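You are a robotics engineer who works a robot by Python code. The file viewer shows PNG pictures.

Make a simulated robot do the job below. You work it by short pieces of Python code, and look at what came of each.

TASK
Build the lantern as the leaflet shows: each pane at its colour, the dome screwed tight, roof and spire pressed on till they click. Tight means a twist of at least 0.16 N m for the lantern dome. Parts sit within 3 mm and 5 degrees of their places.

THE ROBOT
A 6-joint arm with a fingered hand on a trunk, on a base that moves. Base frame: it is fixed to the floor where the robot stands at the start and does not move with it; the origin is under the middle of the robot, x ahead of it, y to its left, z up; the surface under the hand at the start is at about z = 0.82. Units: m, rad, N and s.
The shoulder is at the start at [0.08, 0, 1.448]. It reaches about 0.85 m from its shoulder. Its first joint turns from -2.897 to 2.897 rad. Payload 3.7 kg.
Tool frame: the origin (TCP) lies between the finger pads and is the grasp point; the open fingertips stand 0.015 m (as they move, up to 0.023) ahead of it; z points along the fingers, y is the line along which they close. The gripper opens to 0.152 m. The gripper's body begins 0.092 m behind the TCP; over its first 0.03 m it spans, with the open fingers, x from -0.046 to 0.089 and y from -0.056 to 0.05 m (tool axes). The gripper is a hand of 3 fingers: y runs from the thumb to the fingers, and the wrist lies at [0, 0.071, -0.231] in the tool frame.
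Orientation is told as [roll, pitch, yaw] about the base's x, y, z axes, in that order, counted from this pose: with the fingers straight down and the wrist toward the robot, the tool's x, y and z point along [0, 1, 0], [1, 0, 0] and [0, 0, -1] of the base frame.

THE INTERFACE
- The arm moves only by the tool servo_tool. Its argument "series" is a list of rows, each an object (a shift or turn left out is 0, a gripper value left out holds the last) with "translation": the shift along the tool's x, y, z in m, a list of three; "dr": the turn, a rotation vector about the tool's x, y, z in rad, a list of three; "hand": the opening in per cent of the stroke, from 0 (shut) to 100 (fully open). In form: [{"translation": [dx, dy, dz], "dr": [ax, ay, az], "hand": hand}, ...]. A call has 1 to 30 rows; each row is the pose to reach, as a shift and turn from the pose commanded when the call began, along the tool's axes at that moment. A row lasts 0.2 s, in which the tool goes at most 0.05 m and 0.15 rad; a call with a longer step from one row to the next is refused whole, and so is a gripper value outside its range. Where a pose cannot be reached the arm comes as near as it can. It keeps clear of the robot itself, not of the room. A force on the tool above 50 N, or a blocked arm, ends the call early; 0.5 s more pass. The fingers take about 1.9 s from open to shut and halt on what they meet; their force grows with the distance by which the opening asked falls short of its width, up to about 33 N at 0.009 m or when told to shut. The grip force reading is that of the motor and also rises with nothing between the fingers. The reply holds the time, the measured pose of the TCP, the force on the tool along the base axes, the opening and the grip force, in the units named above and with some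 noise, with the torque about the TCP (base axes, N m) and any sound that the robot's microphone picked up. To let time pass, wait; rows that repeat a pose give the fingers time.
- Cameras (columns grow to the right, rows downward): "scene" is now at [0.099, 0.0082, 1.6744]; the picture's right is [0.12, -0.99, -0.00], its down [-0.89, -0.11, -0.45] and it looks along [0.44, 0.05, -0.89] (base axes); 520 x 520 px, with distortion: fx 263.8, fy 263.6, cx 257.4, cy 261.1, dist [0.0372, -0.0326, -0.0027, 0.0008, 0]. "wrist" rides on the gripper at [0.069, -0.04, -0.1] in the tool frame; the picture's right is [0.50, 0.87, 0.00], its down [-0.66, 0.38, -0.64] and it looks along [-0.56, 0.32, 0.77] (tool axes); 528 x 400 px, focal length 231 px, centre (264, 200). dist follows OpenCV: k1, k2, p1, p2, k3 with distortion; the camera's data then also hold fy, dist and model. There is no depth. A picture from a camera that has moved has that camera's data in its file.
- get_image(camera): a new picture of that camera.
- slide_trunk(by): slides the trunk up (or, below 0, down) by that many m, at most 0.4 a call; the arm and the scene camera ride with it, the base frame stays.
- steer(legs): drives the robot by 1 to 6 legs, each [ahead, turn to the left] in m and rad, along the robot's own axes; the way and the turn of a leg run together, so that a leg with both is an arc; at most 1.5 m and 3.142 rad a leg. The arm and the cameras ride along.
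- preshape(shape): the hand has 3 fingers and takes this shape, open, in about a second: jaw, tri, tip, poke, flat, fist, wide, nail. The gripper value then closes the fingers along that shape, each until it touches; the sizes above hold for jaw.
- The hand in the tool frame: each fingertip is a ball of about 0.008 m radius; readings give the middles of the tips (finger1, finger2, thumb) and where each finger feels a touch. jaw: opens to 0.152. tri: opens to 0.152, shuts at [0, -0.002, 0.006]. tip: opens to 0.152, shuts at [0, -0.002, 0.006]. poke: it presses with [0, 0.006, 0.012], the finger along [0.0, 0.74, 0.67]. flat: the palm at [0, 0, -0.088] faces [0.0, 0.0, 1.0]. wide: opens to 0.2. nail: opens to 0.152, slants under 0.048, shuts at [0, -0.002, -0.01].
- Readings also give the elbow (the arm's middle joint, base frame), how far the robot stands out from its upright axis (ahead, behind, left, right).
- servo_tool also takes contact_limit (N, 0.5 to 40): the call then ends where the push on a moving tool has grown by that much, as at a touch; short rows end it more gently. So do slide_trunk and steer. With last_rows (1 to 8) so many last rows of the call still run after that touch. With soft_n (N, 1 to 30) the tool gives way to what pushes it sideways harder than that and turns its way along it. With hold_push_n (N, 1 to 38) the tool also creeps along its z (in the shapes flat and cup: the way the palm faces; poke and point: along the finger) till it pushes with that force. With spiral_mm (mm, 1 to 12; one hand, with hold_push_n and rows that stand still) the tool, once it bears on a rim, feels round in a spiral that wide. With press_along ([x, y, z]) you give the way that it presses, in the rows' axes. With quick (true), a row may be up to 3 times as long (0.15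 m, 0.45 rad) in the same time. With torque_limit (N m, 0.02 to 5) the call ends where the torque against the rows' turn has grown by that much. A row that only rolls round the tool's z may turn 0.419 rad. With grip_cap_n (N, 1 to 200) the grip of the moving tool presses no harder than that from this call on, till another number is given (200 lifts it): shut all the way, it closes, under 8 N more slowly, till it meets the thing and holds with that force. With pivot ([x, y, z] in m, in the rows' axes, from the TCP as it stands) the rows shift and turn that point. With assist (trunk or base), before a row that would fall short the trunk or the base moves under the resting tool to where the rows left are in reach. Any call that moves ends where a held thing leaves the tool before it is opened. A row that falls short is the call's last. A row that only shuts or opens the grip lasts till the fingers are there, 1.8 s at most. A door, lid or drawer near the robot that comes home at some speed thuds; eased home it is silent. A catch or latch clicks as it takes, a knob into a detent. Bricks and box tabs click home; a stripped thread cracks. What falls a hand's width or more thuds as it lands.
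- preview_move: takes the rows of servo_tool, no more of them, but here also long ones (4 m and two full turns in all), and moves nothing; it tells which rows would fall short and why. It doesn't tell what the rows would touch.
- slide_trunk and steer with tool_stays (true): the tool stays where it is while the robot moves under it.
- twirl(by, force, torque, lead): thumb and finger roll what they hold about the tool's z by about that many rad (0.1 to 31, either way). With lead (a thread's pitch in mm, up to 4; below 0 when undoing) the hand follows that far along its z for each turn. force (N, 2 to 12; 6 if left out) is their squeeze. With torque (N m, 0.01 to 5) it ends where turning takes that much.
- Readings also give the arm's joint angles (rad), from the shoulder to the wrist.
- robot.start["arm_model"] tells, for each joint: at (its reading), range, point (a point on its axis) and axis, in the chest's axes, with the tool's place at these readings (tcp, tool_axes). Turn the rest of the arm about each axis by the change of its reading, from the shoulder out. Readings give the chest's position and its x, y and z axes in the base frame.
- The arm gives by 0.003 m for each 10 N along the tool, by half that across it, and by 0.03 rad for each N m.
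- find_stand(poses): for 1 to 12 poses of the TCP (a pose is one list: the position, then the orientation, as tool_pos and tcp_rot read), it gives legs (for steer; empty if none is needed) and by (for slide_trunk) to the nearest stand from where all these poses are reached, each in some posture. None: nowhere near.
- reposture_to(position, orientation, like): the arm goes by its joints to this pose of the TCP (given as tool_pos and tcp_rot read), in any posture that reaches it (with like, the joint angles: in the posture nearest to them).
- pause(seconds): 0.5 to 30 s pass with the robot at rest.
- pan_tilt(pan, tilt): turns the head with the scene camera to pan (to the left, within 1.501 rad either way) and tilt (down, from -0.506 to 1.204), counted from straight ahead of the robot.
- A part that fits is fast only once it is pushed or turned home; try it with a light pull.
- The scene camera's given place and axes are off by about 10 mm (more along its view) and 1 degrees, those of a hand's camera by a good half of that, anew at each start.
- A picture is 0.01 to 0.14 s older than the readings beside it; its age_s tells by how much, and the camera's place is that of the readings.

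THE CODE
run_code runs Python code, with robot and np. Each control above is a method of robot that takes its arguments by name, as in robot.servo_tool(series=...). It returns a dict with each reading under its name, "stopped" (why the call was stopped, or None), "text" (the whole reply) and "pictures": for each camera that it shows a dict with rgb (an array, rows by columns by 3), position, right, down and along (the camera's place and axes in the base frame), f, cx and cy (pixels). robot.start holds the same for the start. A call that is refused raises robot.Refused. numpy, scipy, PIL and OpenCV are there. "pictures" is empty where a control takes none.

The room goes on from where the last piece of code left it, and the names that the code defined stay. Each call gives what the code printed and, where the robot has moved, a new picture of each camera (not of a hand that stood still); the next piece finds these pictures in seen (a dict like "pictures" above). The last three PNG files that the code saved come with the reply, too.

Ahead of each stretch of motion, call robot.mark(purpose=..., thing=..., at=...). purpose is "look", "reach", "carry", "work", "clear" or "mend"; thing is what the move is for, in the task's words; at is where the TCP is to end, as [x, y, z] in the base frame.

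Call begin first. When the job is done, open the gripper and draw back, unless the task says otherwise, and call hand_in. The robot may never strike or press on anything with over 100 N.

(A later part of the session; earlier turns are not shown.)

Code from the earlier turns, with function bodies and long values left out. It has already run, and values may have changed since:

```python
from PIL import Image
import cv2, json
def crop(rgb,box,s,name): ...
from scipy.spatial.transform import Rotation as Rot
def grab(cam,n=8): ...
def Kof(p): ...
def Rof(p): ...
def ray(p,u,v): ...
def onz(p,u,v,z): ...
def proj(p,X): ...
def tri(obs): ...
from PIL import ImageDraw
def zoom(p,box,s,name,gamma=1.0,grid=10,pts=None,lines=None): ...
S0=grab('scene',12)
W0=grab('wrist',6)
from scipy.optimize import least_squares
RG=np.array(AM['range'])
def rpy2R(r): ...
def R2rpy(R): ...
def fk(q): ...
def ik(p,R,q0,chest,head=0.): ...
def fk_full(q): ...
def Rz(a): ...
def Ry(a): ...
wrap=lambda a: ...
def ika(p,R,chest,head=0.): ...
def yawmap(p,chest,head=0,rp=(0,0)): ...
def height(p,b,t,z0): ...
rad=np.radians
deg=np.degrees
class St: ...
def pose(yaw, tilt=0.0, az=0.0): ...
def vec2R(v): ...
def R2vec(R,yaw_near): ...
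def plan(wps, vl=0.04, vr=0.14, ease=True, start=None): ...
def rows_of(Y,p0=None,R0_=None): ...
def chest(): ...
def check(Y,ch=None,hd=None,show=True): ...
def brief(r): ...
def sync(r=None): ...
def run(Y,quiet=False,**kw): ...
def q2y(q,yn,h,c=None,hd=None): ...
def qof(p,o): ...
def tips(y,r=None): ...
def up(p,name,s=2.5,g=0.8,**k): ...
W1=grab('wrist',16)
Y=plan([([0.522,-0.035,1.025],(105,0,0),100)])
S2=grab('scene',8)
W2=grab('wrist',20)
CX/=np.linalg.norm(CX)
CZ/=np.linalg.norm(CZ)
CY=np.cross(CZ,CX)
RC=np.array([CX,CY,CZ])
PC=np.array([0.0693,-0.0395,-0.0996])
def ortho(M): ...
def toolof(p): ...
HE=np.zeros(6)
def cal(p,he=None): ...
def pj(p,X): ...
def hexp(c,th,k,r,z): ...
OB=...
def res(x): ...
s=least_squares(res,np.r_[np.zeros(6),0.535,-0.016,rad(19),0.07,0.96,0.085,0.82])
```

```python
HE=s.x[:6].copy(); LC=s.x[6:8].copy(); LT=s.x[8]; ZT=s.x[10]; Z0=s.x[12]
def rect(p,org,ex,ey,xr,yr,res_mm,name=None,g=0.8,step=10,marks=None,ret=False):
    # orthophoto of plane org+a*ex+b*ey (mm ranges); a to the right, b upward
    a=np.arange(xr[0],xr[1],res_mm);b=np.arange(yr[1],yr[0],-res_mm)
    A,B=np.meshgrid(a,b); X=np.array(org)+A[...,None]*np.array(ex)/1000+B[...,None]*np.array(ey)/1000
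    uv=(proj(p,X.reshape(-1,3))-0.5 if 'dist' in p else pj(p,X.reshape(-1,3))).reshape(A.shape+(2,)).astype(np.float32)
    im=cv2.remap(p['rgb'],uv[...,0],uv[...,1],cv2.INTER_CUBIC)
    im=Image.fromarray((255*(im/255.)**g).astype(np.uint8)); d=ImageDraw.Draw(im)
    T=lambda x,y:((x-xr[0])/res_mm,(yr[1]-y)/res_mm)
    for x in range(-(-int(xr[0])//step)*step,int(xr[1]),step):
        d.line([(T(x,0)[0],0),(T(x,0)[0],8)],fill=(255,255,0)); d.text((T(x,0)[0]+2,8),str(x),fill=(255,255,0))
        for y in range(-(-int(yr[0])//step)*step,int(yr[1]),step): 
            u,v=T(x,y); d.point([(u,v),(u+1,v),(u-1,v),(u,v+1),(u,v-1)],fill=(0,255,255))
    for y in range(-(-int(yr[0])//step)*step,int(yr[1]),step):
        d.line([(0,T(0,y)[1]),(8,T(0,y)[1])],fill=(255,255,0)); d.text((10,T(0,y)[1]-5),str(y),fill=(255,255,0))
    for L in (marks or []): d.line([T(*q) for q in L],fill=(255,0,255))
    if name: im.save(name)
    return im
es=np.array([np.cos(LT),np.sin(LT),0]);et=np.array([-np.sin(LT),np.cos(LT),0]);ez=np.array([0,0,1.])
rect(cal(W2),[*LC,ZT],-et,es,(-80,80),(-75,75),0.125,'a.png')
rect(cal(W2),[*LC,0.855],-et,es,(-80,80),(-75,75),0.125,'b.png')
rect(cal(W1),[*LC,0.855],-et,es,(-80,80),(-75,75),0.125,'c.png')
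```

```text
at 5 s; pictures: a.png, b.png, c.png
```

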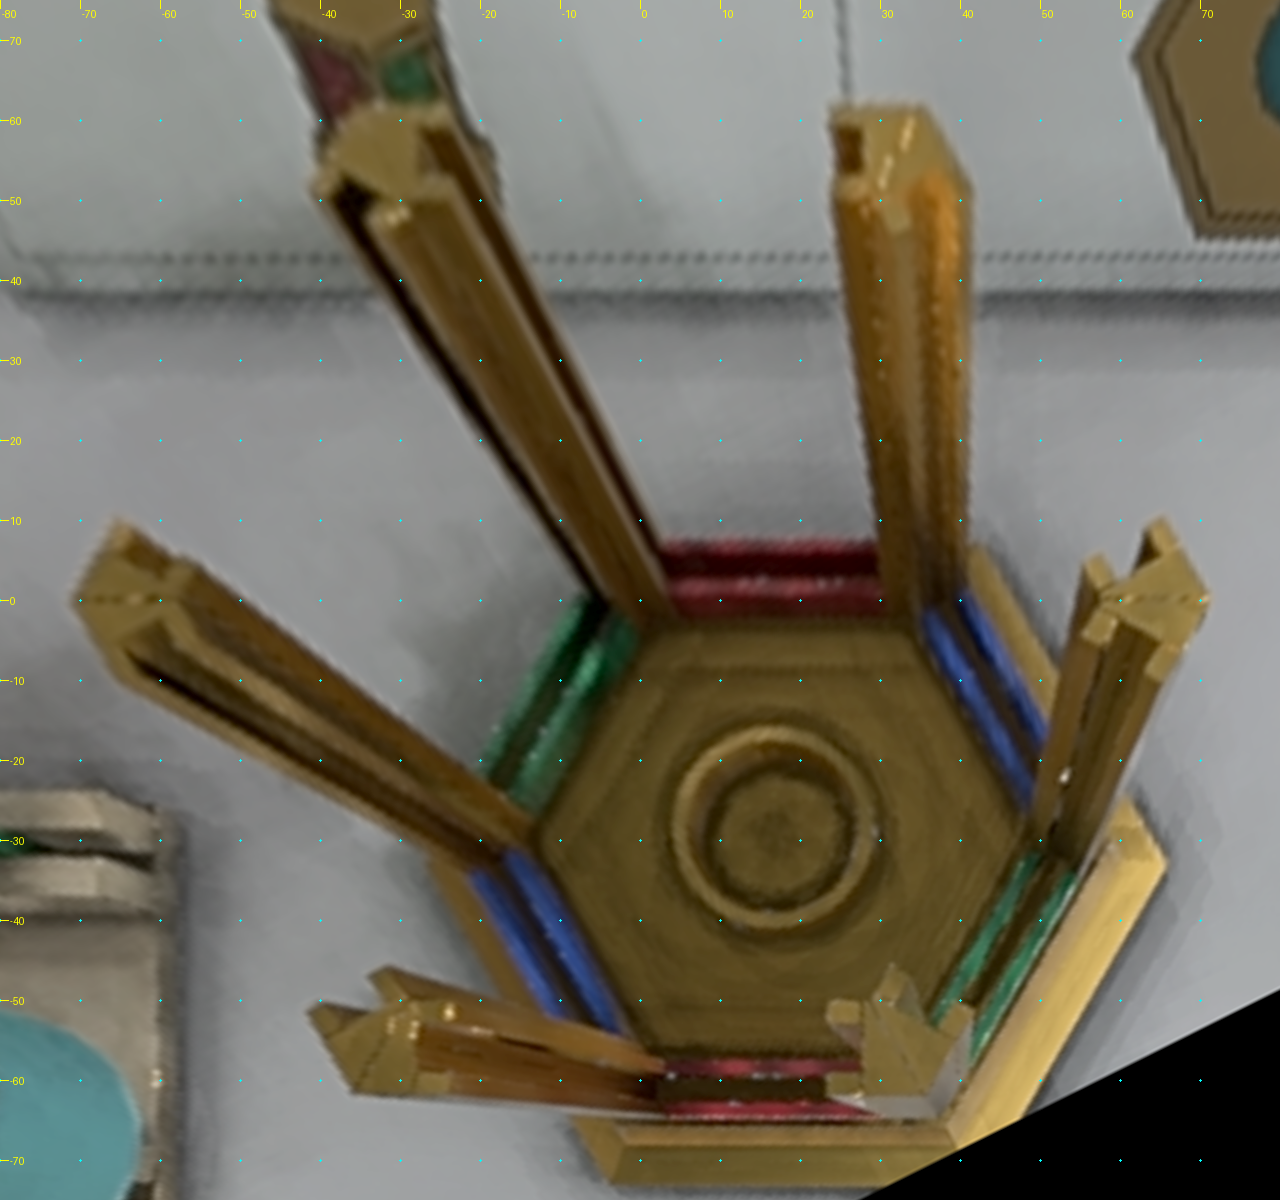

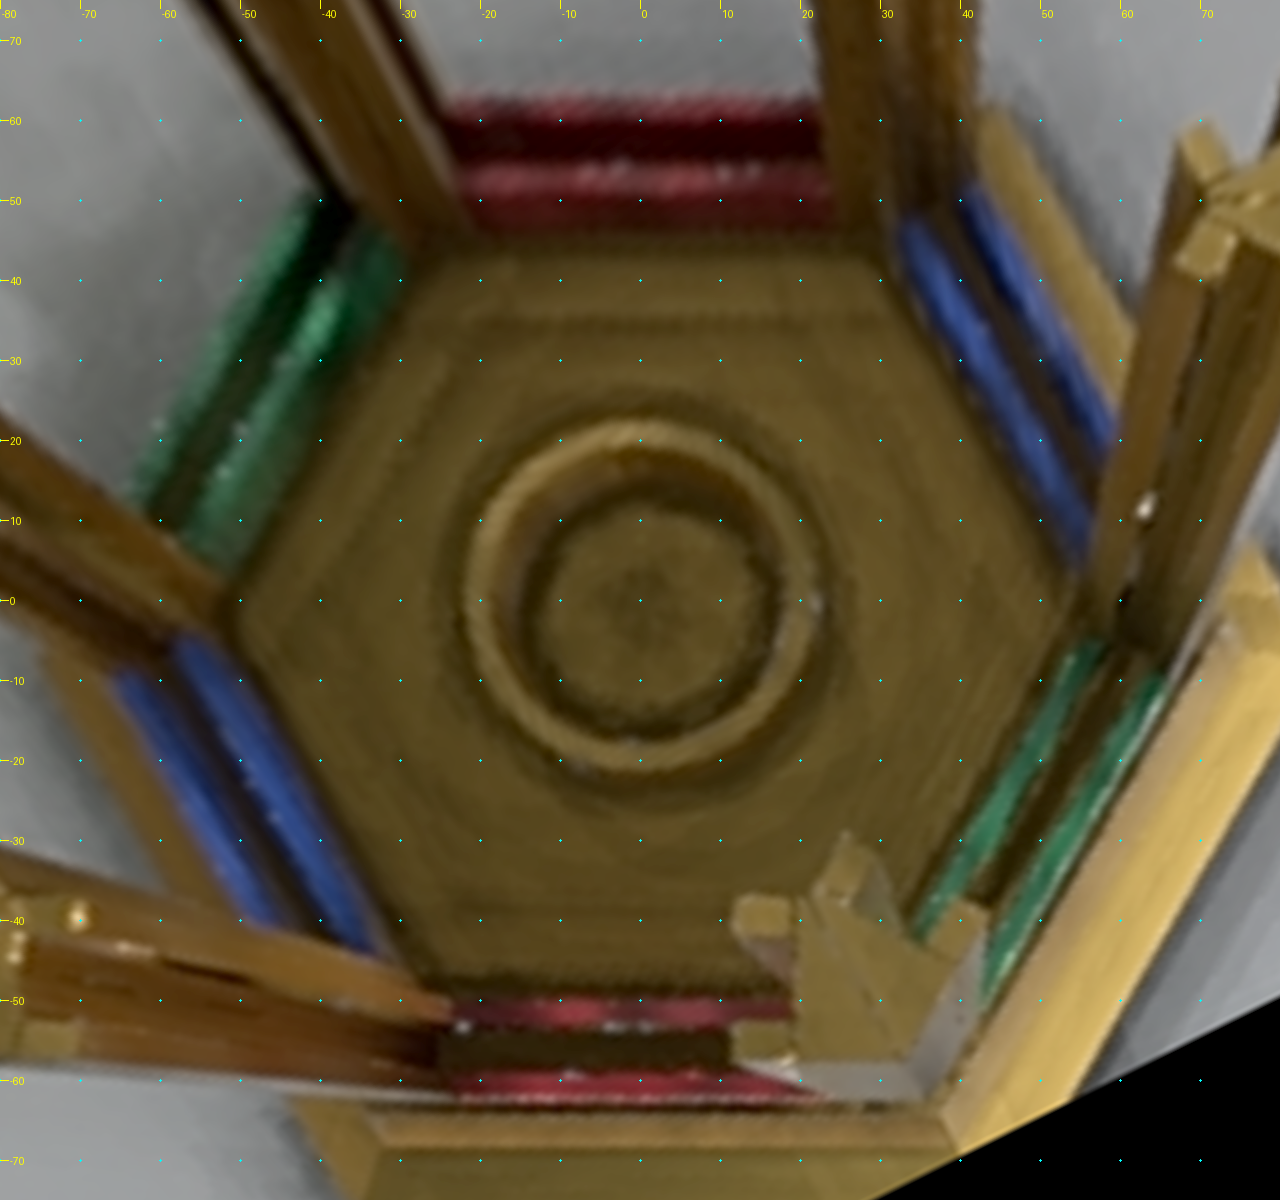

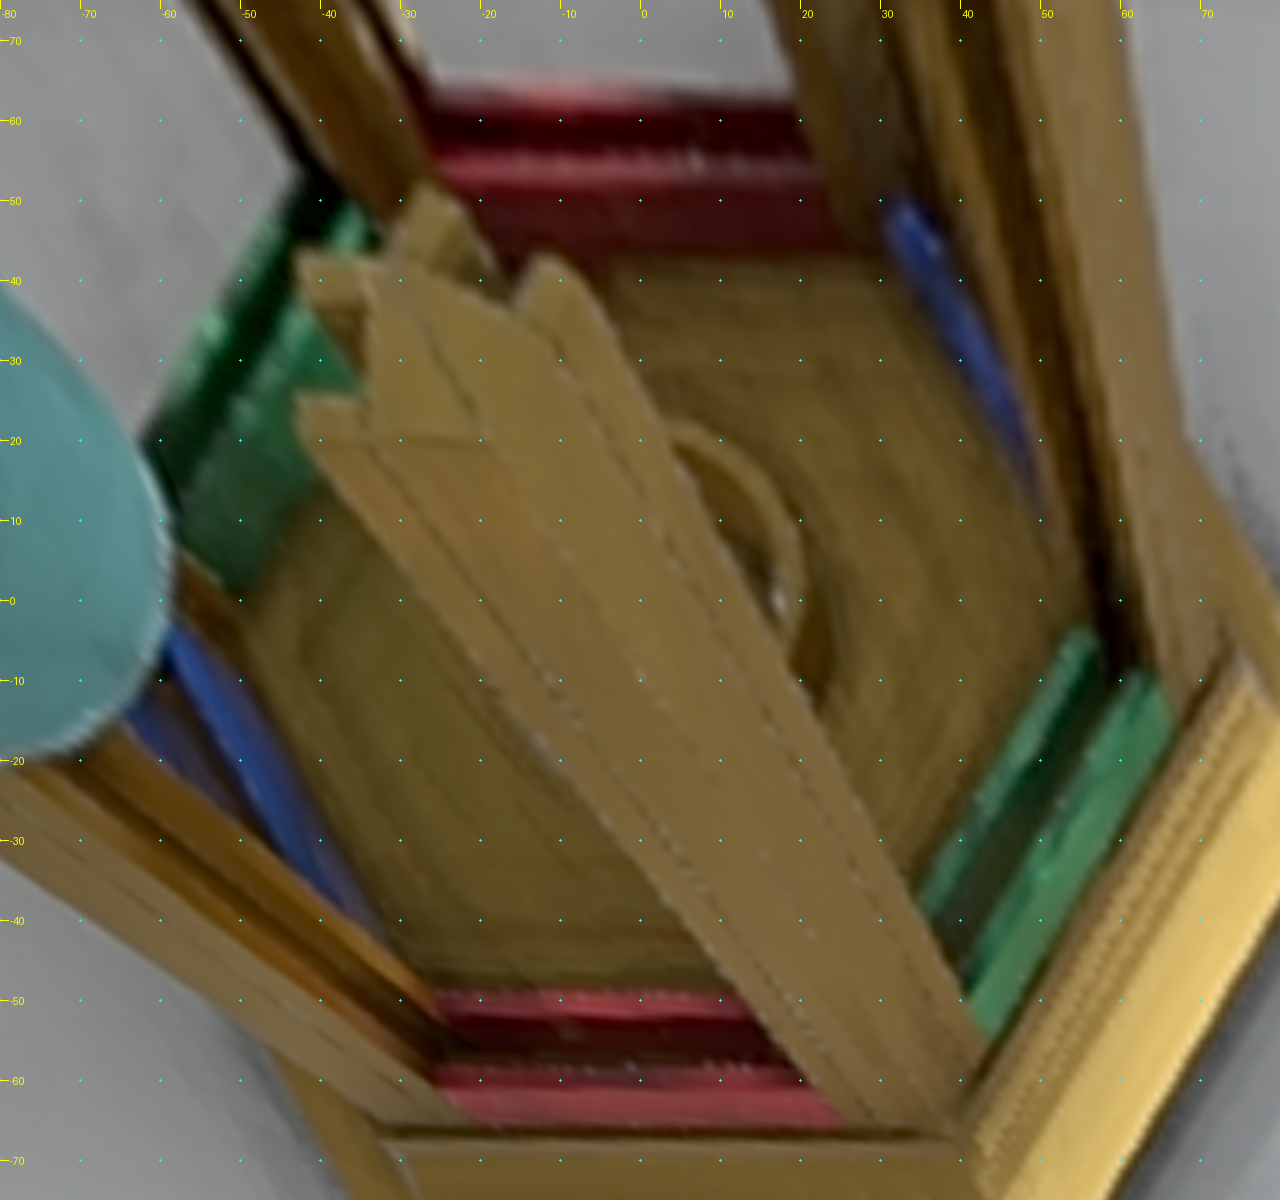

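```python
def pjs(p,X): return proj(p,X)-0.5
def ray2(p,u,v): return ray(p,u+.5,v+.5)
def onz2(p,u,v,z): return onz(p,u+.5,v+.5,z)
def tri2(obs): return tri([(p,u+.5,v+.5) for p,u,v in obs])
zoom(S2,(340,225,410,290),12,'a.png',0.8)
zoom(S0,(145,240,245,315),12,'b.png',0.8)
zoom(S0,(245,215,315,285),12,'c.png',0.8)
```

```text
at 5 s; pictures: a.png, b.png, c.png
```

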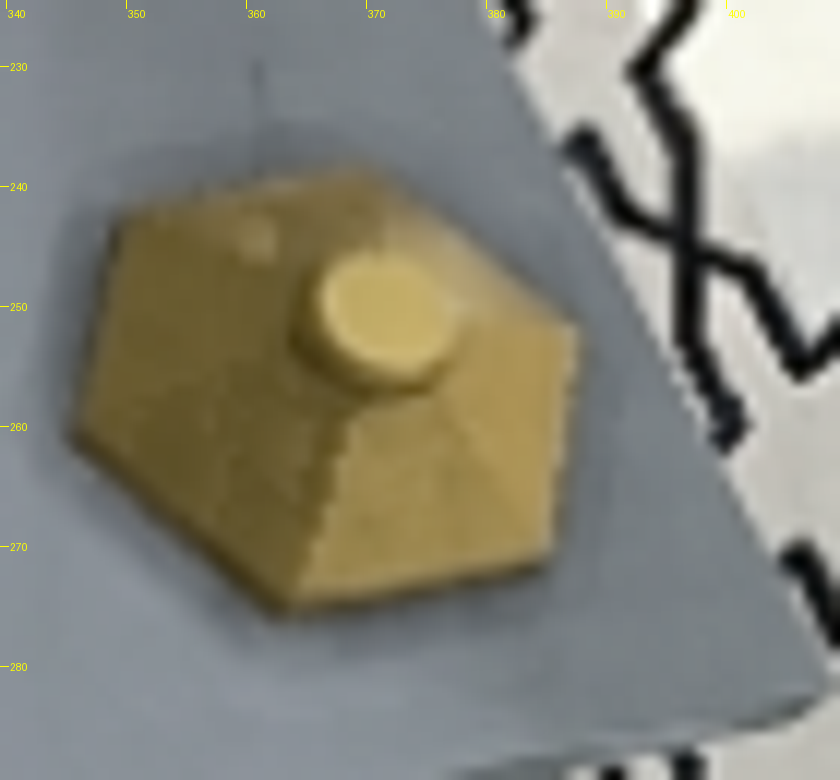

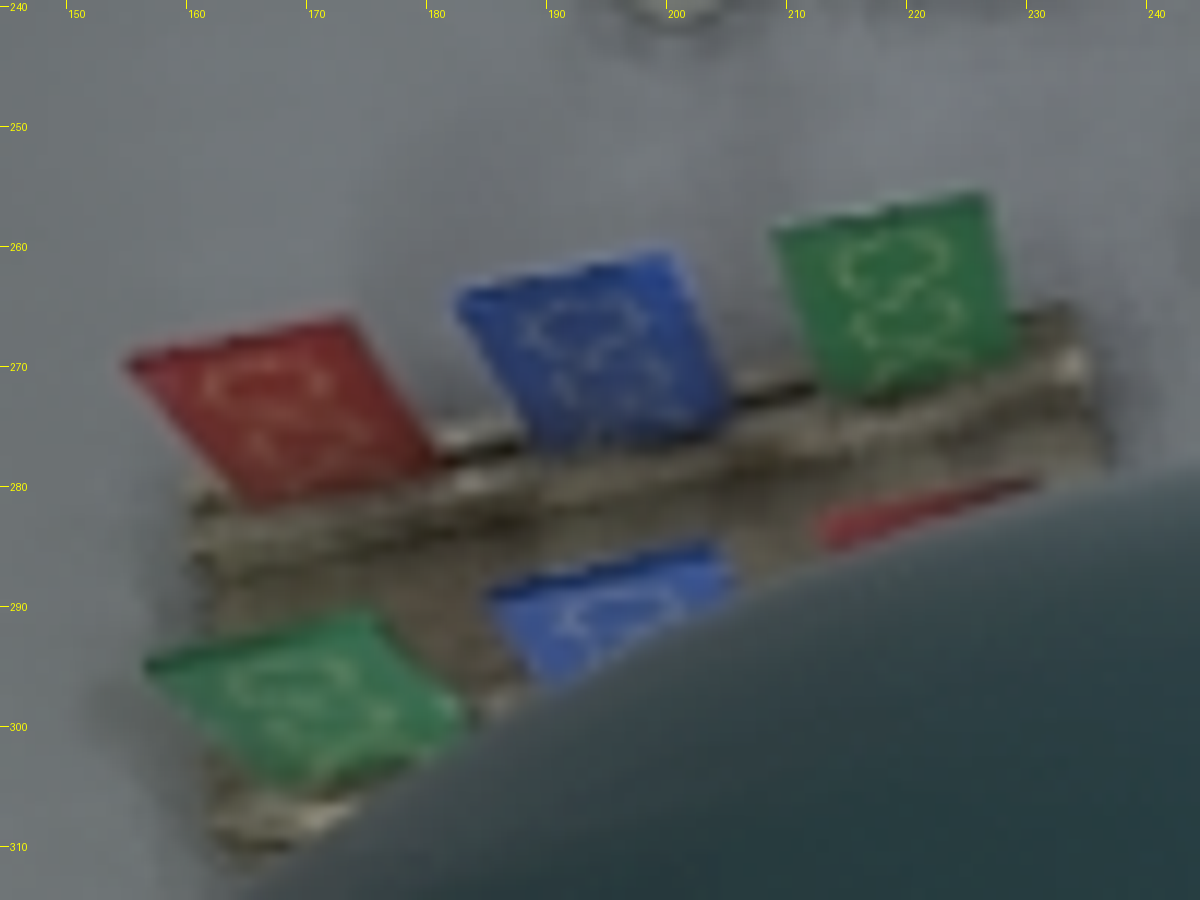

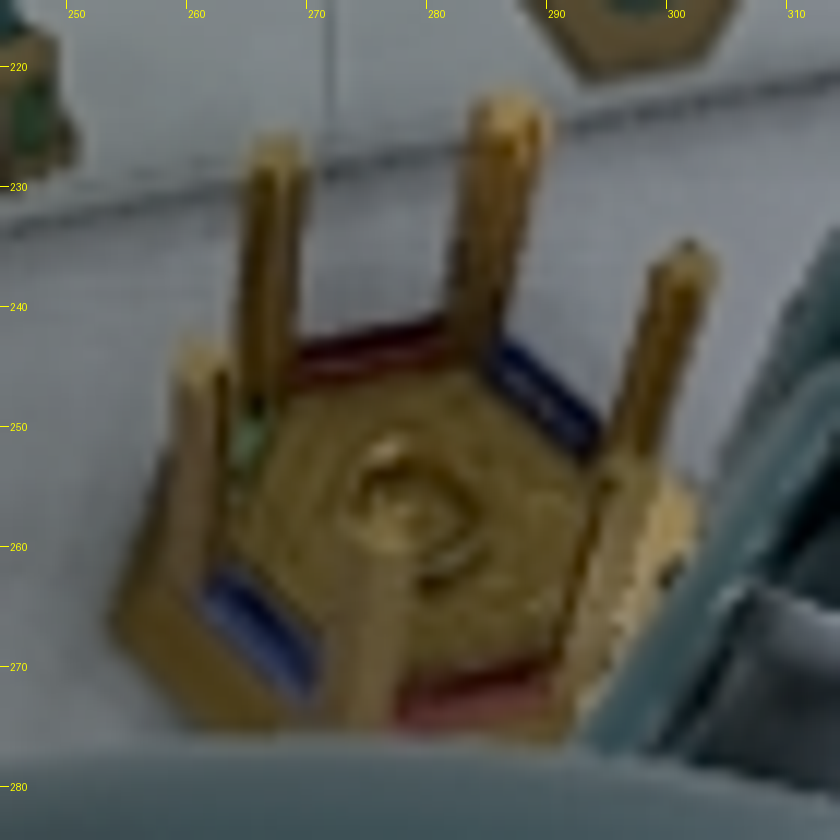

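```python
w0,w1,w2=cal(W0),cal(W1),cal(W2)
KP=[(hexp(LC,LT,0,.064,ZT),267.5,227.3),(hexp(LC,LT,5,.064,ZT),287,224.3),(hexp(LC,LT,4,.064,ZT),301.7,236.3),(hexp(LC,LT,1,.064,ZT),261.3,244.7),
    (np.r_[LC,0.855],278.6,256.7),(hexp(LC,LT,1,.091,Z0),253.3,266.5),(onz2(w2,329,214.5,Z0),216.5,238.5),(onz2(w1,194.5,180,Z0),326,218.5),
    (onz2(w0,171.5,270,Z0),409,283),(onz2(w1,133.5,61,Z0+.002),345,261),(onz2(w2,363,150,0.84),233.5,265)]
def res(x):
    return np.r_[np.concatenate([pjs(cal(S0,x),X)[0]-[u,v] for X,u,v in KP])/0.7,x[:3]/0.01,x[3:]/0.017]
s=least_squares(res,np.zeros(6)); HS=s.x; print(HS,(s.fun[:-6]*.7).reshape(-1,2).round(1).tolist())
s0=cal(S0,HS)
PAN={'rF':((155,269.3),(174,266)),'bF':((182.3,264),(200.5,261)),'gF':((208.5,258.7),(226.7,255.7)),'gN':((156.3,294.7),(176,290.7)),'bN':((185,288.7),(204.5,285)),'rN':((212,283),(231.5,279.5))}
PP={}
for k,(a,b) in PAN.items():
    A=onz2(s0,*a,0.94);B=onz2(s0,*b,0.94);PP[k]=(A+B)/2;print(k,PP[k],np.linalg.norm(A-B),'s,t',PP[k]@es,PP[k]@et)
for n,(u,v,z) in dict(dome=(103,236,.85),spire=(78,267,.83),candle=(197,226,.89),roof=(371.5,250.5,.87),c1=(409,283,Z0),c2=(350,295,Z0),c3=(100,349,Z0)).items():
    P=onz2(s0,u,v,z);print(n,P.round(3),'s,t',round(P@es,3),round(P@et,3))
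print('candle',tri2([(s0,197,225.5),(w2,358.5,264)]))
Y0=deg(LT)
def best(p,yaw,sh):
    m=-9
    for cz in (1.479,1.449,1.42,1.39,1.36,1.33,1.3,1.27):
        so=ika(p,pose(yaw),[sh[0]-0.08,sh[1],cz])
        if so:
            q=so[0][0]; mm=min(q[5]-RG[5,0],RG[6,1]-abs(q[6]),q[3]-0.35)
            if q[6]>0: mm=-9
            m=max(m,mm)
    return m
def slot(k,z): 
    a=LT+rad(60*k); return np.r_[LC+0.056*np.array([np.cos(a),np.sin(a)]),z]
for name,poses in dict(red=[(PP['rF'],180),(PP['rN'],180),(slot(0,1.085),180),(slot(3,1.085),180)],
   green=[(PP['gF'],180),(PP['gN'],180),(slot(1,1.085),60),(slot(4,1.085),60)],
   blue=[(PP['bF'],180),(PP['bN'],180),(slot(2,1.085),120),(slot(5,1.085),120)]).items():
    print(name,'shoulder t:',np.arange(0.05,-0.41,-0.05).round(2))
    for ss in np.arange(0.15,-0.21,-0.05):
        print(round(ss,2),[round(float(min(best(p,Y0+y,(ss*es+t*et)) for p,y in poses)),2) for t in np.arange(0.05,-0.41,-0.05)])
```

```text
[ 0.0005  0.001   0.0296 -0.0105  0.0174  0.0125] [[-0.9, -0.2], [-0.2, -0.9], [0.2, 0.3], [-0.9, -0.2], [-0.4, 0.5], [-1.4, 0.1], [1.0, -0.2], [-0.0, -0.1], [-0.9, -0.2], [0.9, 0.8], [3.0, 0.3]]
rF [0.4038 0.3037 0.94  ] 0.054524492687895394 s,t 0.4790090128585284 0.16071310170206615
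bF [0.4287 0.2295 0.94  ] 0.05347734402678096 s,t 0.47919994625706414 0.08244521617668221
gF [0.4544 0.1555 0.94  ] 0.05473303974973078 s,t 0.4802712355876541 0.00414992778087431
gN [0.3289 0.2796 0.94  ] 0.05419315463160886 s,t 0.4003068380946718 0.1615333543004173
bN [0.3544 0.2041 0.94  ] 0.0550270542936487 s,t 0.4006453547031288 0.08177721772765129
rN [0.3793 0.1309 0.94  ] 0.056295278718738004 s,t 0.4011859082777518 0.0044536675141267825
dome [0.536 0.582 0.85 ] s,t 0.692 0.383
spire [0.42  0.636 0.83 ] s,t 0.6 0.471
candle [0.588 0.255 0.89 ] s,t 0.639 0.056
roof [ 0.567 -0.336  0.87 ] s,t 0.432 -0.498
c1 [ 0.484 -0.471  0.822] s,t 0.31 -0.599
c2 [ 0.421 -0.274  0.822] s,t 0.313 -0.392
c3 [0.173 0.474 0.822] s,t 0.314 0.395
candle (array([0.5888, 0.2545, 0.8928]), [array([ 0. , -0.1]), array([ 0.1, -0.1])])
red shoulder t: [ 0.05  0.   -0.05 -0.1  -0.15 -0.2  -0.25 -0.3  -0.35 -0.4 ]
0.15 [-9.0, -9.0, -9.0, -9.0, -9.0, -0.12, -0.01, 0.1, 0.19, -9.0]
0.1 [-9.0, -9.0, -9.0, -9.0, -9.0, -0.12, -0.02, 0.08, 0.06, -9.0]
0.05 [-9.0, -9.0, -9.0, -9.0, -9.0, -0.12, -0.03, 0.07, -9.0, -9.0]
-0.0 [-9.0, -9.0, -9.0, -9.0, -9.0, -0.12, -0.03, -9.0, -9.0, -9.0]
-0.05 [-9.0, -9.0, -9.0, -9.0, -9.0, -0.12, -9.0, -9.0, -9.0, -9.0]
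-0.1 [-9.0, -9.0, -9.0, -9.0, -9.0, -9.0, -9.0, -9.0, -9.0, -9.0]
-0.15 [-9.0, -9.0, -9.0, -9.0, -9.0, -9.0, -9.0, -9.0, -9.0, -9.0]
-0.2 [-9.0, -9.0, -9.0, -9.0, -9.0, -9.0, -9.0, -9.0, -9.0, -9.0]
green shoulder t: [ 0.05  0.   -0.05 -0.1  -0.15 -0.2  -0.25 -0.3  -0.35 -0.4 ]
0.15 [-9.0, -0.24, -0.33, -0.41, -0.48, -0.55, -0.59, -0.62, -0.63, -0.71]
0.1 [-9.0, -0.19, -0.27, -0.34, -0.41, -0.46, -0.5, -0.56, -0.61, -9.0]
0.05 [-9.0, -0.13, -0.18, -0.25, -0.3, -0.36, -0.42, -0.47, -0.51, -9.0]
-0.0 [-9.0, -0.13, -0.05, -0.12, -0.2, -0.27, -0.32, -0.36, -9.0, -9.0]
-0.05 [-9.0, -0.13, 0.01, 0.0, -0.07, -0.13, -9.0, -9.0, -9.0, -9.0]
-0.1 [-9.0, -9.0, -9.0, -9.0, -9.0, -9.0, -9.0, -9.0, -9.0, -9.0]
-0.15 [-9.0, -9.0, -9.0, -9.0, -9.0, -9.0, -9.0, -9.0, -9.0, -9.0]
-0.2 [-9.0, -9.0, -9.0, -9.0, -9.0, -9.0, -9.0, -9.0, -9.0, -9.0]
blue shoulder t: [ 0.05  0.   -0.05 -0.1  -0.15 -0.2  -0.25 -0.3  -0.35 -0.4 ]
0.15 [-0.01, 0.18, 0.11, 0.04, -0.03, -0.1, -0.16, -0.21, -0.23, -0.24]
0.1 [-0.03, 0.14, 0.15, 0.09, 0.02, -0.03, -0.08, -0.12, -0.14, -0.14]
0.05 [-0.04, 0.11, 0.21, 0.15, 0.09, 0.05, 0.01, -0.02, -0.03, -9.0]
-0.0 [-0.05, 0.09, 0.23, 0.23, 0.18, 0.14, 0.1, 0.08, 0.08, -9.0]
-0.05 [-0.05, 0.09, 0.23, 0.32, 0.28, 0.24, 0.22, 0.04, -9.0, -9.0]
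-0.1 [-9.0, 0.09, 0.22, 0.29, 0.36, 0.36, -9.0, -9.0, -9.0, -9.0]
-0.15 [-9.0, -9.0, -9.0, -9.0, -9.0, -9.0, -9.0, -9.0, -9.0, -9.0]
-0.2 [-9.0, -9.0, -9.0, -9.0, -9.0, -9.0, -9.0, -9.0, -9.0, -9.0]
at 5 s; pictures: none, as the robot has not moved
```

```python
Y=plan([([0.545,0.105,1.02],(138,0,0),100)]); print(check(Y,show=False))
r=run(Y)
W3=grab('wrist',12); S3=grab('scene',8)
up(W3,'a.png')
```

```text
0.17142306071575053
stopped : None | t : 6.5 | tool_pos : [0.5466, 0.1066, 1.0183] | tcp_rot : [0.006, 0.003, 2.409] | ft_force : [0.6, -0.2, -0.2] | wrist_torque : [0.03, -0.01, 0.04] | gripper_width : 0.1518 | grip_force : 0.1 | fingertips : [[0.0732, 0.0418, 0.0059], [-0.0724, 0.0422, 0.006], [0.0005, -0.0837, 0.006]] | joint angles : [-0.358, 0.489, 0.0, 1.546, -0.613, -1.651, -2.225] | joints allow a turn about the tool's z of : [0.698, -0.698] | trunk travel left (down, up) : [-0.809, 0.031] | robot x, y, heading : [-0.0028, 0.0009, -0.006] | chest position : [0.0003, 0.0012, 1.4489] | 
err mm [ 1.6  1.6 -1.7]
at 6 s; pictures: scene, wrist, a.png
```

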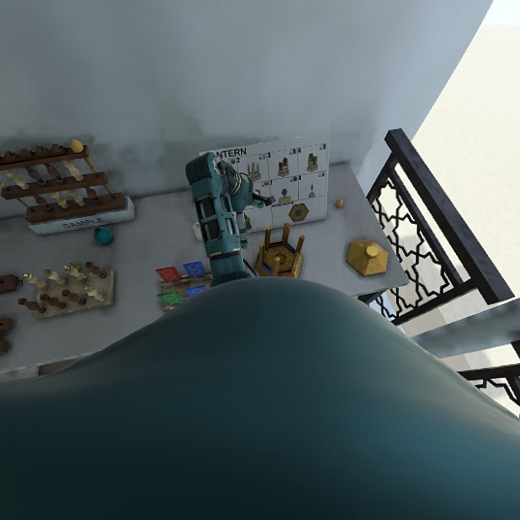

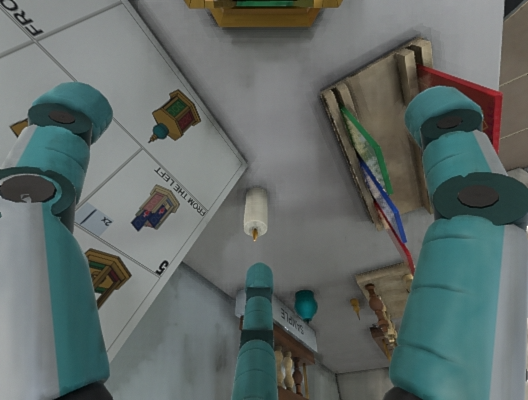

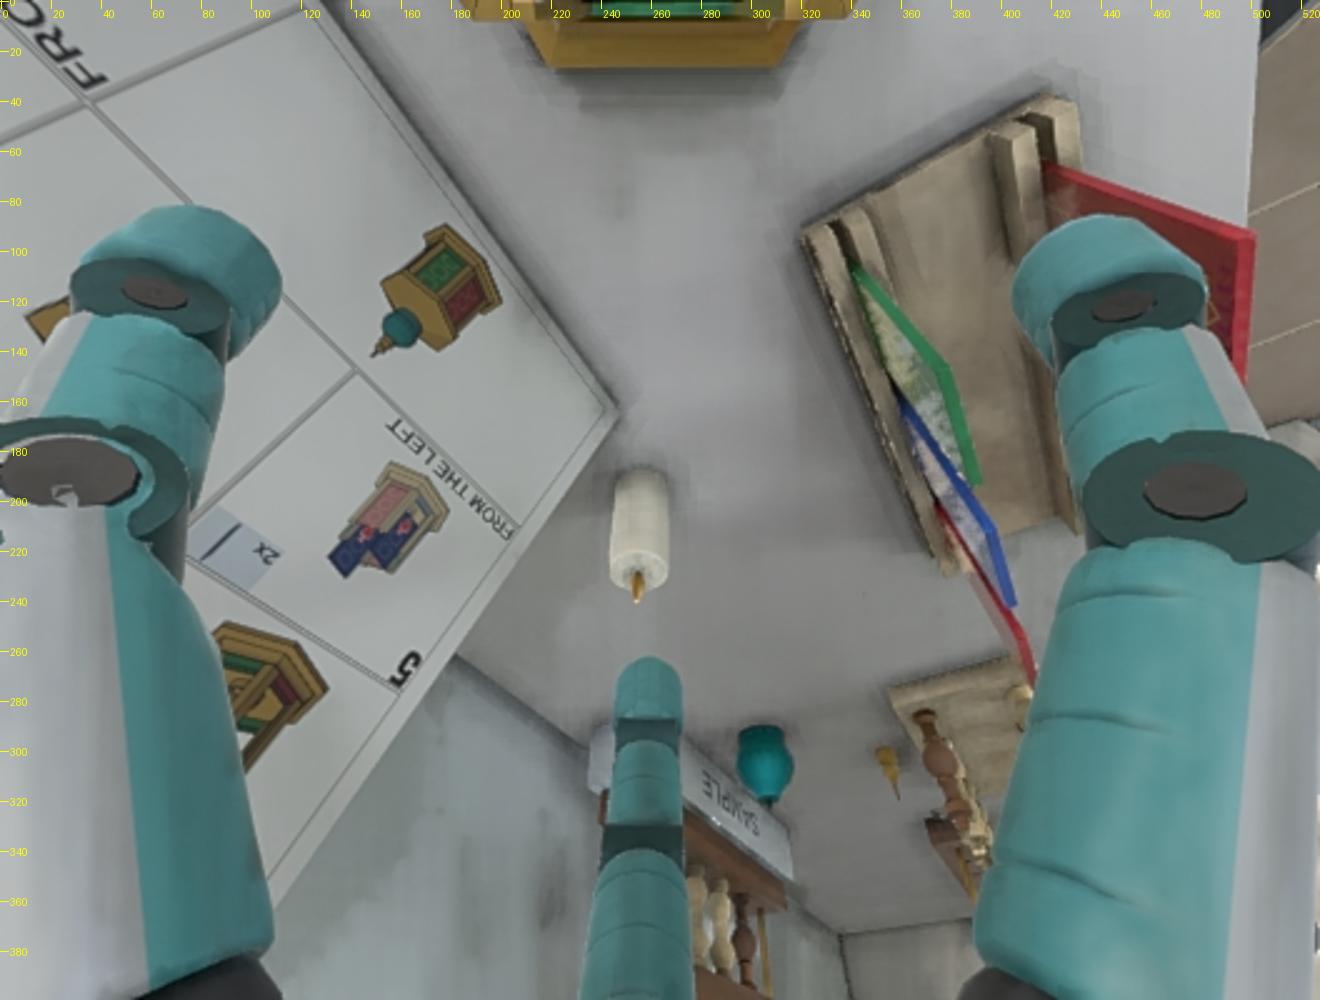

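```python
W3=grab('wrist',20)
zoom(W3,(110,0,350,280),5,'a.png',0.8)
zoom(W2,(170,170,380,350),6,'b.png',0.8)
zoom(W3,(310,25,515,290),5,'c.png',0.8)
```

```text
at 6 s; pictures: a.png, b.png, c.png
```

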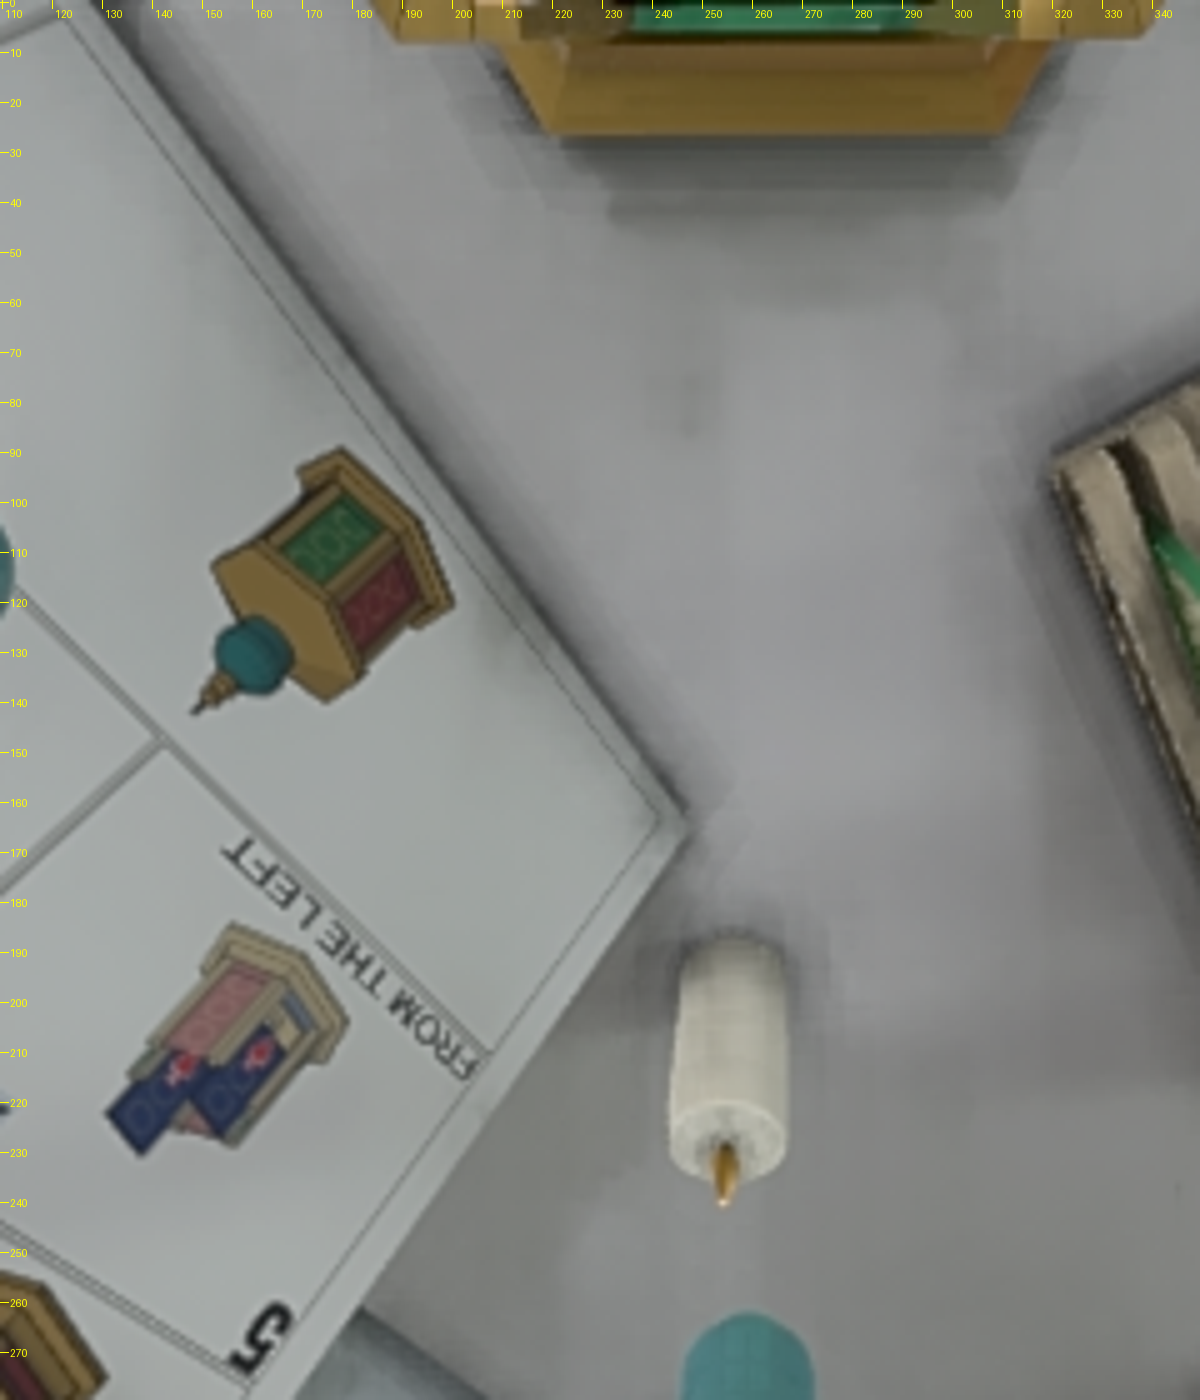

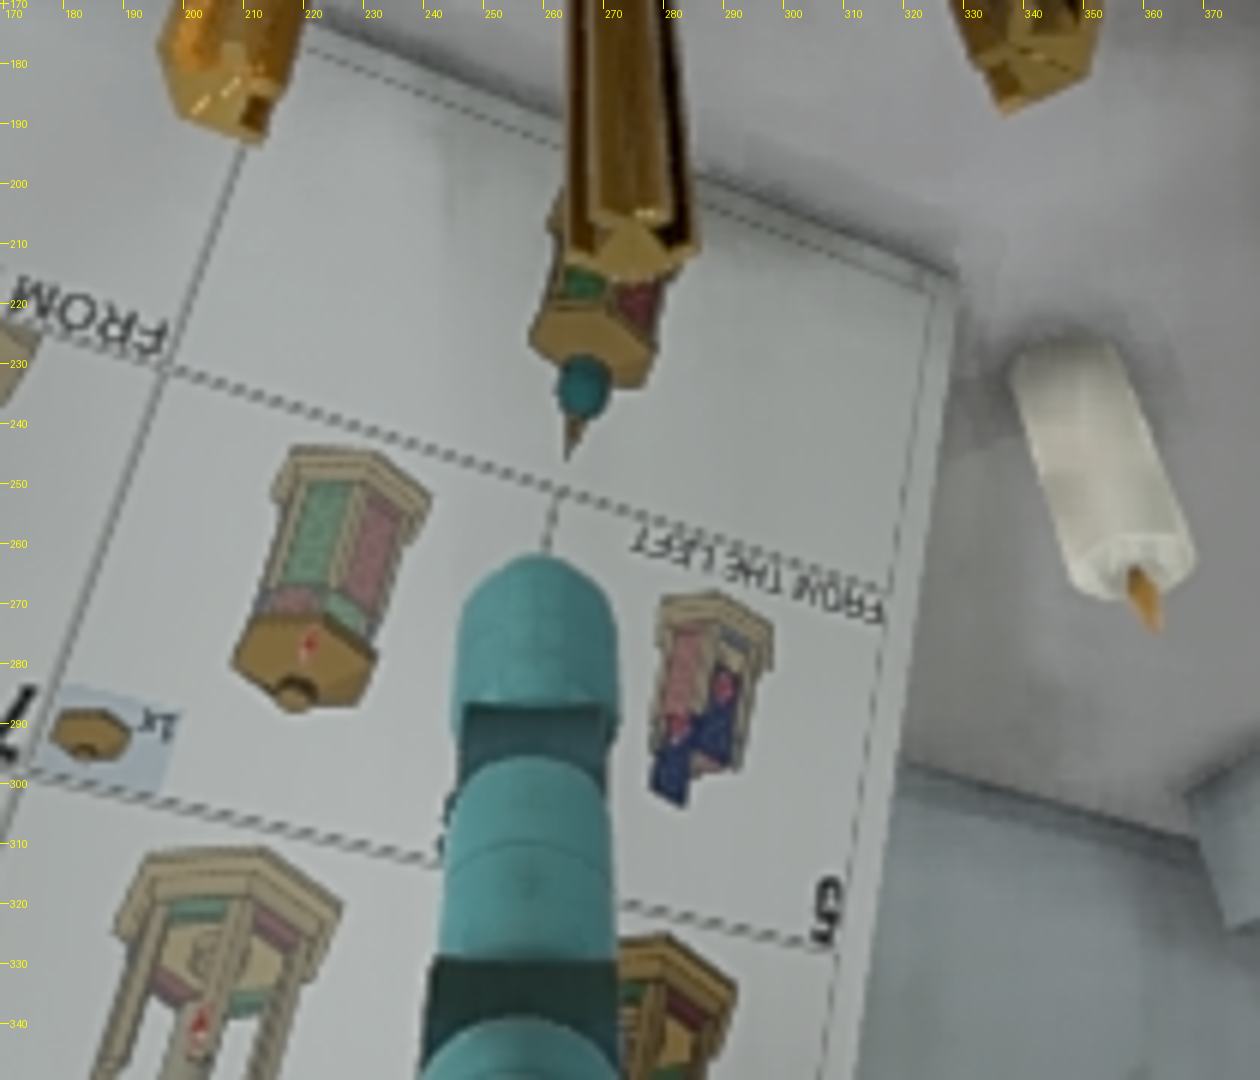

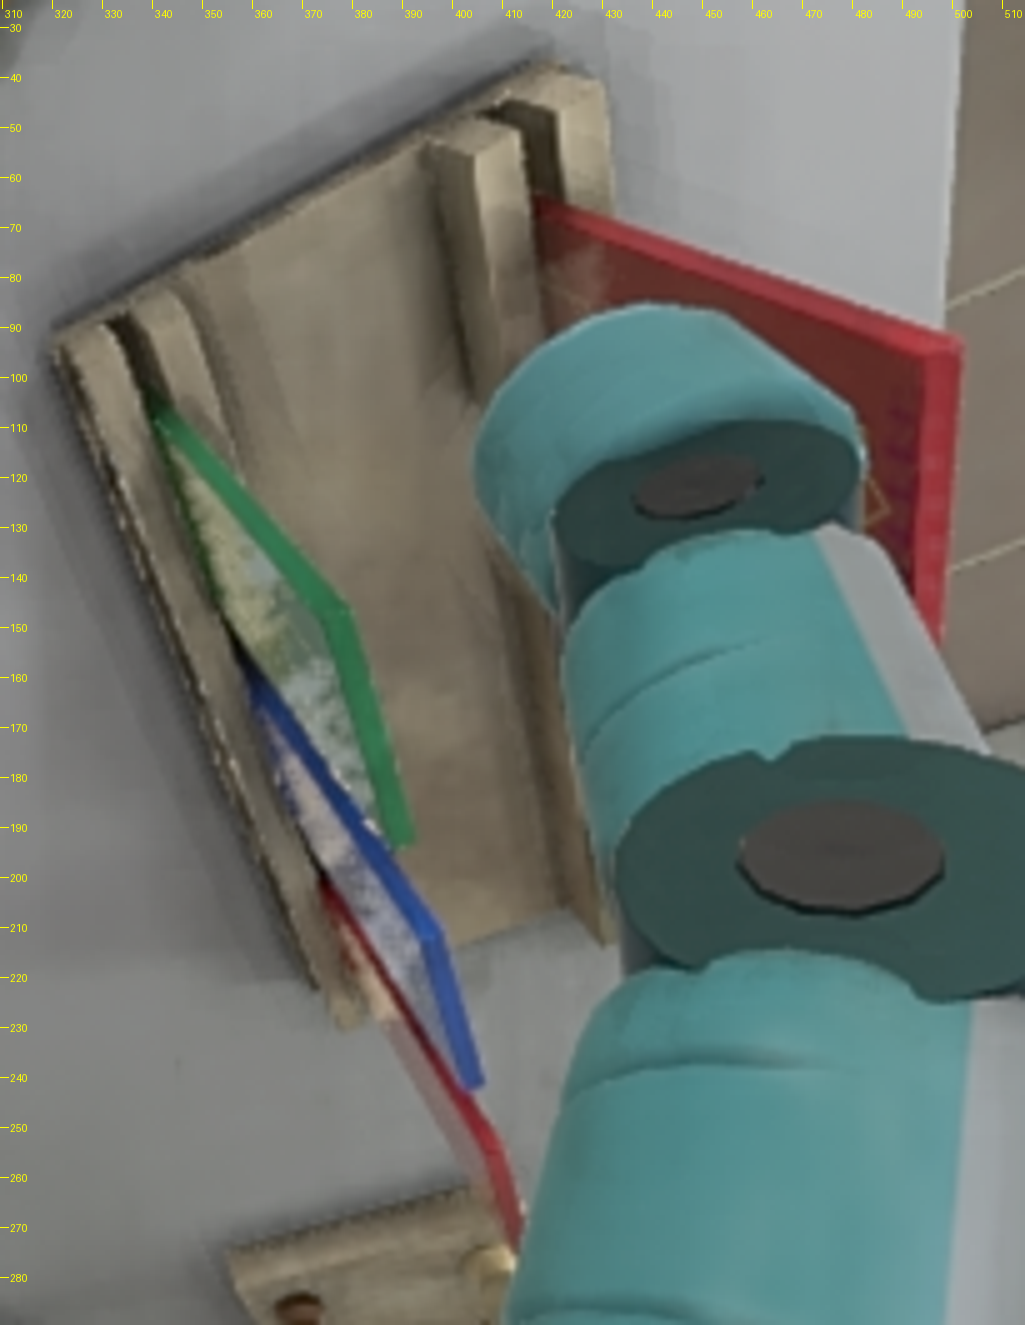

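```python
OB+= [(W3,'bot',0,220.3,26.3),(W3,'bot',1,310,26.3)]
FP={'lfcorner':[(W2,324.7,218.3),(W3,241.2,163.3)],
    'lfT':[(W2,262.3,251),(W3,142,147.8),(W1,385.3,228.5)],
    'lfspire':[(W2,263.8,246.2),(W3,147.8,142.2),(W1,384.3,223)],
    'lfX':[(W2,197,231),(W3,34.5,41),(W1,322,231.5)],
    'lf5':[(W2,308.3,327.3),(W3,159.5,276.5)],
    'lfF':[(W2,317.7,268.5),(W3,207.5,210.5)],
    'flame':[(W2,362.5,275.3),(W3,254.2,240.5)],
    'ctop':[(W2,358.2,263.8),(W3,255,227.7)]}
def BA(OB,FP,verbose=True,extra=None):
    names=list(FP); X0=[tri2([(cal(p),u,v) for p,u,v in FP[n]])[0] for n in names]
    def res(x):
        he=x[:6];c=x[6:8];th=x[8];out=[];cc={}
        def C(p):
            if id(p) not in cc: cc[id(p)]=cal(p,he)
            return cc[id(p)]
        for p,n,k,u,v in OB:
            X=hexp(c,th,k,*(x[9:11] if n=='top' else x[11:13])); out+=list(pj(C(p),X)[0]-[u,v])
        for i,n in enumerate(names):
            for p,u,v in FP[n]: out+=list(pj(C(p),x[13+3*i:16+3*i])[0]-[u,v])
        return np.r_[np.array(out)/0.5,he[:3]/0.005,he[3:]/0.01]
    s=least_squares(res,np.r_[HE,LC,LT,0.0714,ZT,0.091,Z0,np.ravel(X0)],loss='soft_l1',f_scale=2)
    if verbose:
        print(s.x[:13],deg(s.x[8]));print((s.fun[:-6]*0.5).reshape(-1,2).round(1).tolist());print('sd',np.sqrt(np.diag(np.linalg.inv(s.jac.T@s.jac)))[:13])
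    P={n:s.x[13+3*i:16+3*i] for i,n in enumerate(names)}
    return s.x,P
x,P=BA(OB,FP);print(P)
```

```text
[ 0.0028 -0.0062  0.0098 -0.0086 -0.0094 -0.0066  0.5167 -0.0299  0.3233  0.071   0.9632  0.0903  0.8198] 18.52090021259252
[[-0.0, 0.1], [-0.1, -0.2], [-0.3, -0.3], [0.0, 0.2], [0.2, 0.4], [-0.2, 0.4], [0.4, -0.6], [1.1, -0.5], [-0.7, 0.8], [0.2, -1.2], [-0.0, 0.5], [-0.1, -0.7], [0.6, 0.6], [0.3, 0.0], [-0.2, -0.3], [-0.0, -0.0], [-1.1, 0.7], [0.2, -0.5], [-0.3, 0.1], [0.2, 0.1], [0.2, 0.5], [0.2, -0.1], [-0.4, -0.1], [-0.1, -0.1], [0.1, 0.0], [-0.0, 0.2], [0.1, -0.2], [-0.1, 0.1], [0.1, -0.0], [-0.3, 0.1], [0.2, -0.0], [-0.1, 0.0], [0.1, 0.0], [-0.1, 0.0], [0.1, 0.0], [-0.0, 0.0], [0.0, 0.0]]
sd [0.0005 0.0012 0.0014 0.0018 0.0023 0.0017 0.0005 0.0003 0.0023 0.0003 0.0015 0.0003 0.0017]
{'lfcorner': array([0.5969, 0.1931, 0.8211]), 'lfT': array([0.6689, 0.111 , 0.8995]), 'lfspire': array([0.665 , 0.1095, 0.8923]), 'lfX': array([0.6997, 0.0149, 0.9005]), 'lf5': array([0.6834, 0.2246, 0.9714]), 'lfF': array([0.6354, 0.2031, 0.9009]), 'flame': array([0.5919, 0.265 , 0.9042]), 'ctop': array([0.5906, 0.2606, 0.8851])}
at 6 s; pictures: none, as the robot has not moved
```

```python
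def setx(x):
    global HE,LC,LT,ZT,Z0,es,et
    HE=x[:6].copy(); LC=x[6:8].copy(); LT=x[8]; ZT=x[10]; Z0=x[12]
    es=np.array([np.cos(LT),np.sin(LT),0]);et=np.array([-np.sin(LT),np.cos(LT),0])
setx(x)
Y=plan([([0.590,0.260,0.975],(170,0,0),55)]); print(check(Y,show=False))
r=run(Y)
W4=grab('wrist',16); S4=grab('scene',8)
up(W4,'a.png')
```

```text
0.3930220240608431
stopped : None | t : 8.3 | tool_pos : [0.5892, 0.2622, 0.9753] | tcp_rot : [0.006, 0.001, 2.967] | ft_force : [-0.4, -0.6, -0.6] | wrist_torque : [-0.02, -0.01, -0.03] | gripper_width : 0.0785 | grip_force : 0.1 | fingertips : [[0.0381, 0.0219, 0.0053], [-0.0371, 0.0224, 0.0061], [-0.0001, -0.051, 0.0061]] | joint angles : [-0.557, 0.733, 0.0, 0.923, -0.492, -1.15, -2.327] | joints allow a turn about the tool's z of : [0.524, -0.524] | trunk travel left (down, up) : [-0.809, 0.031] | robot x, y, heading : [-0.0028, 0.0009, -0.006] | chest position : [0.0004, 0.0011, 1.4489] | 
err mm [-0.8  2.2  0.3]
at 8 s; pictures: scene, wrist, a.png
```

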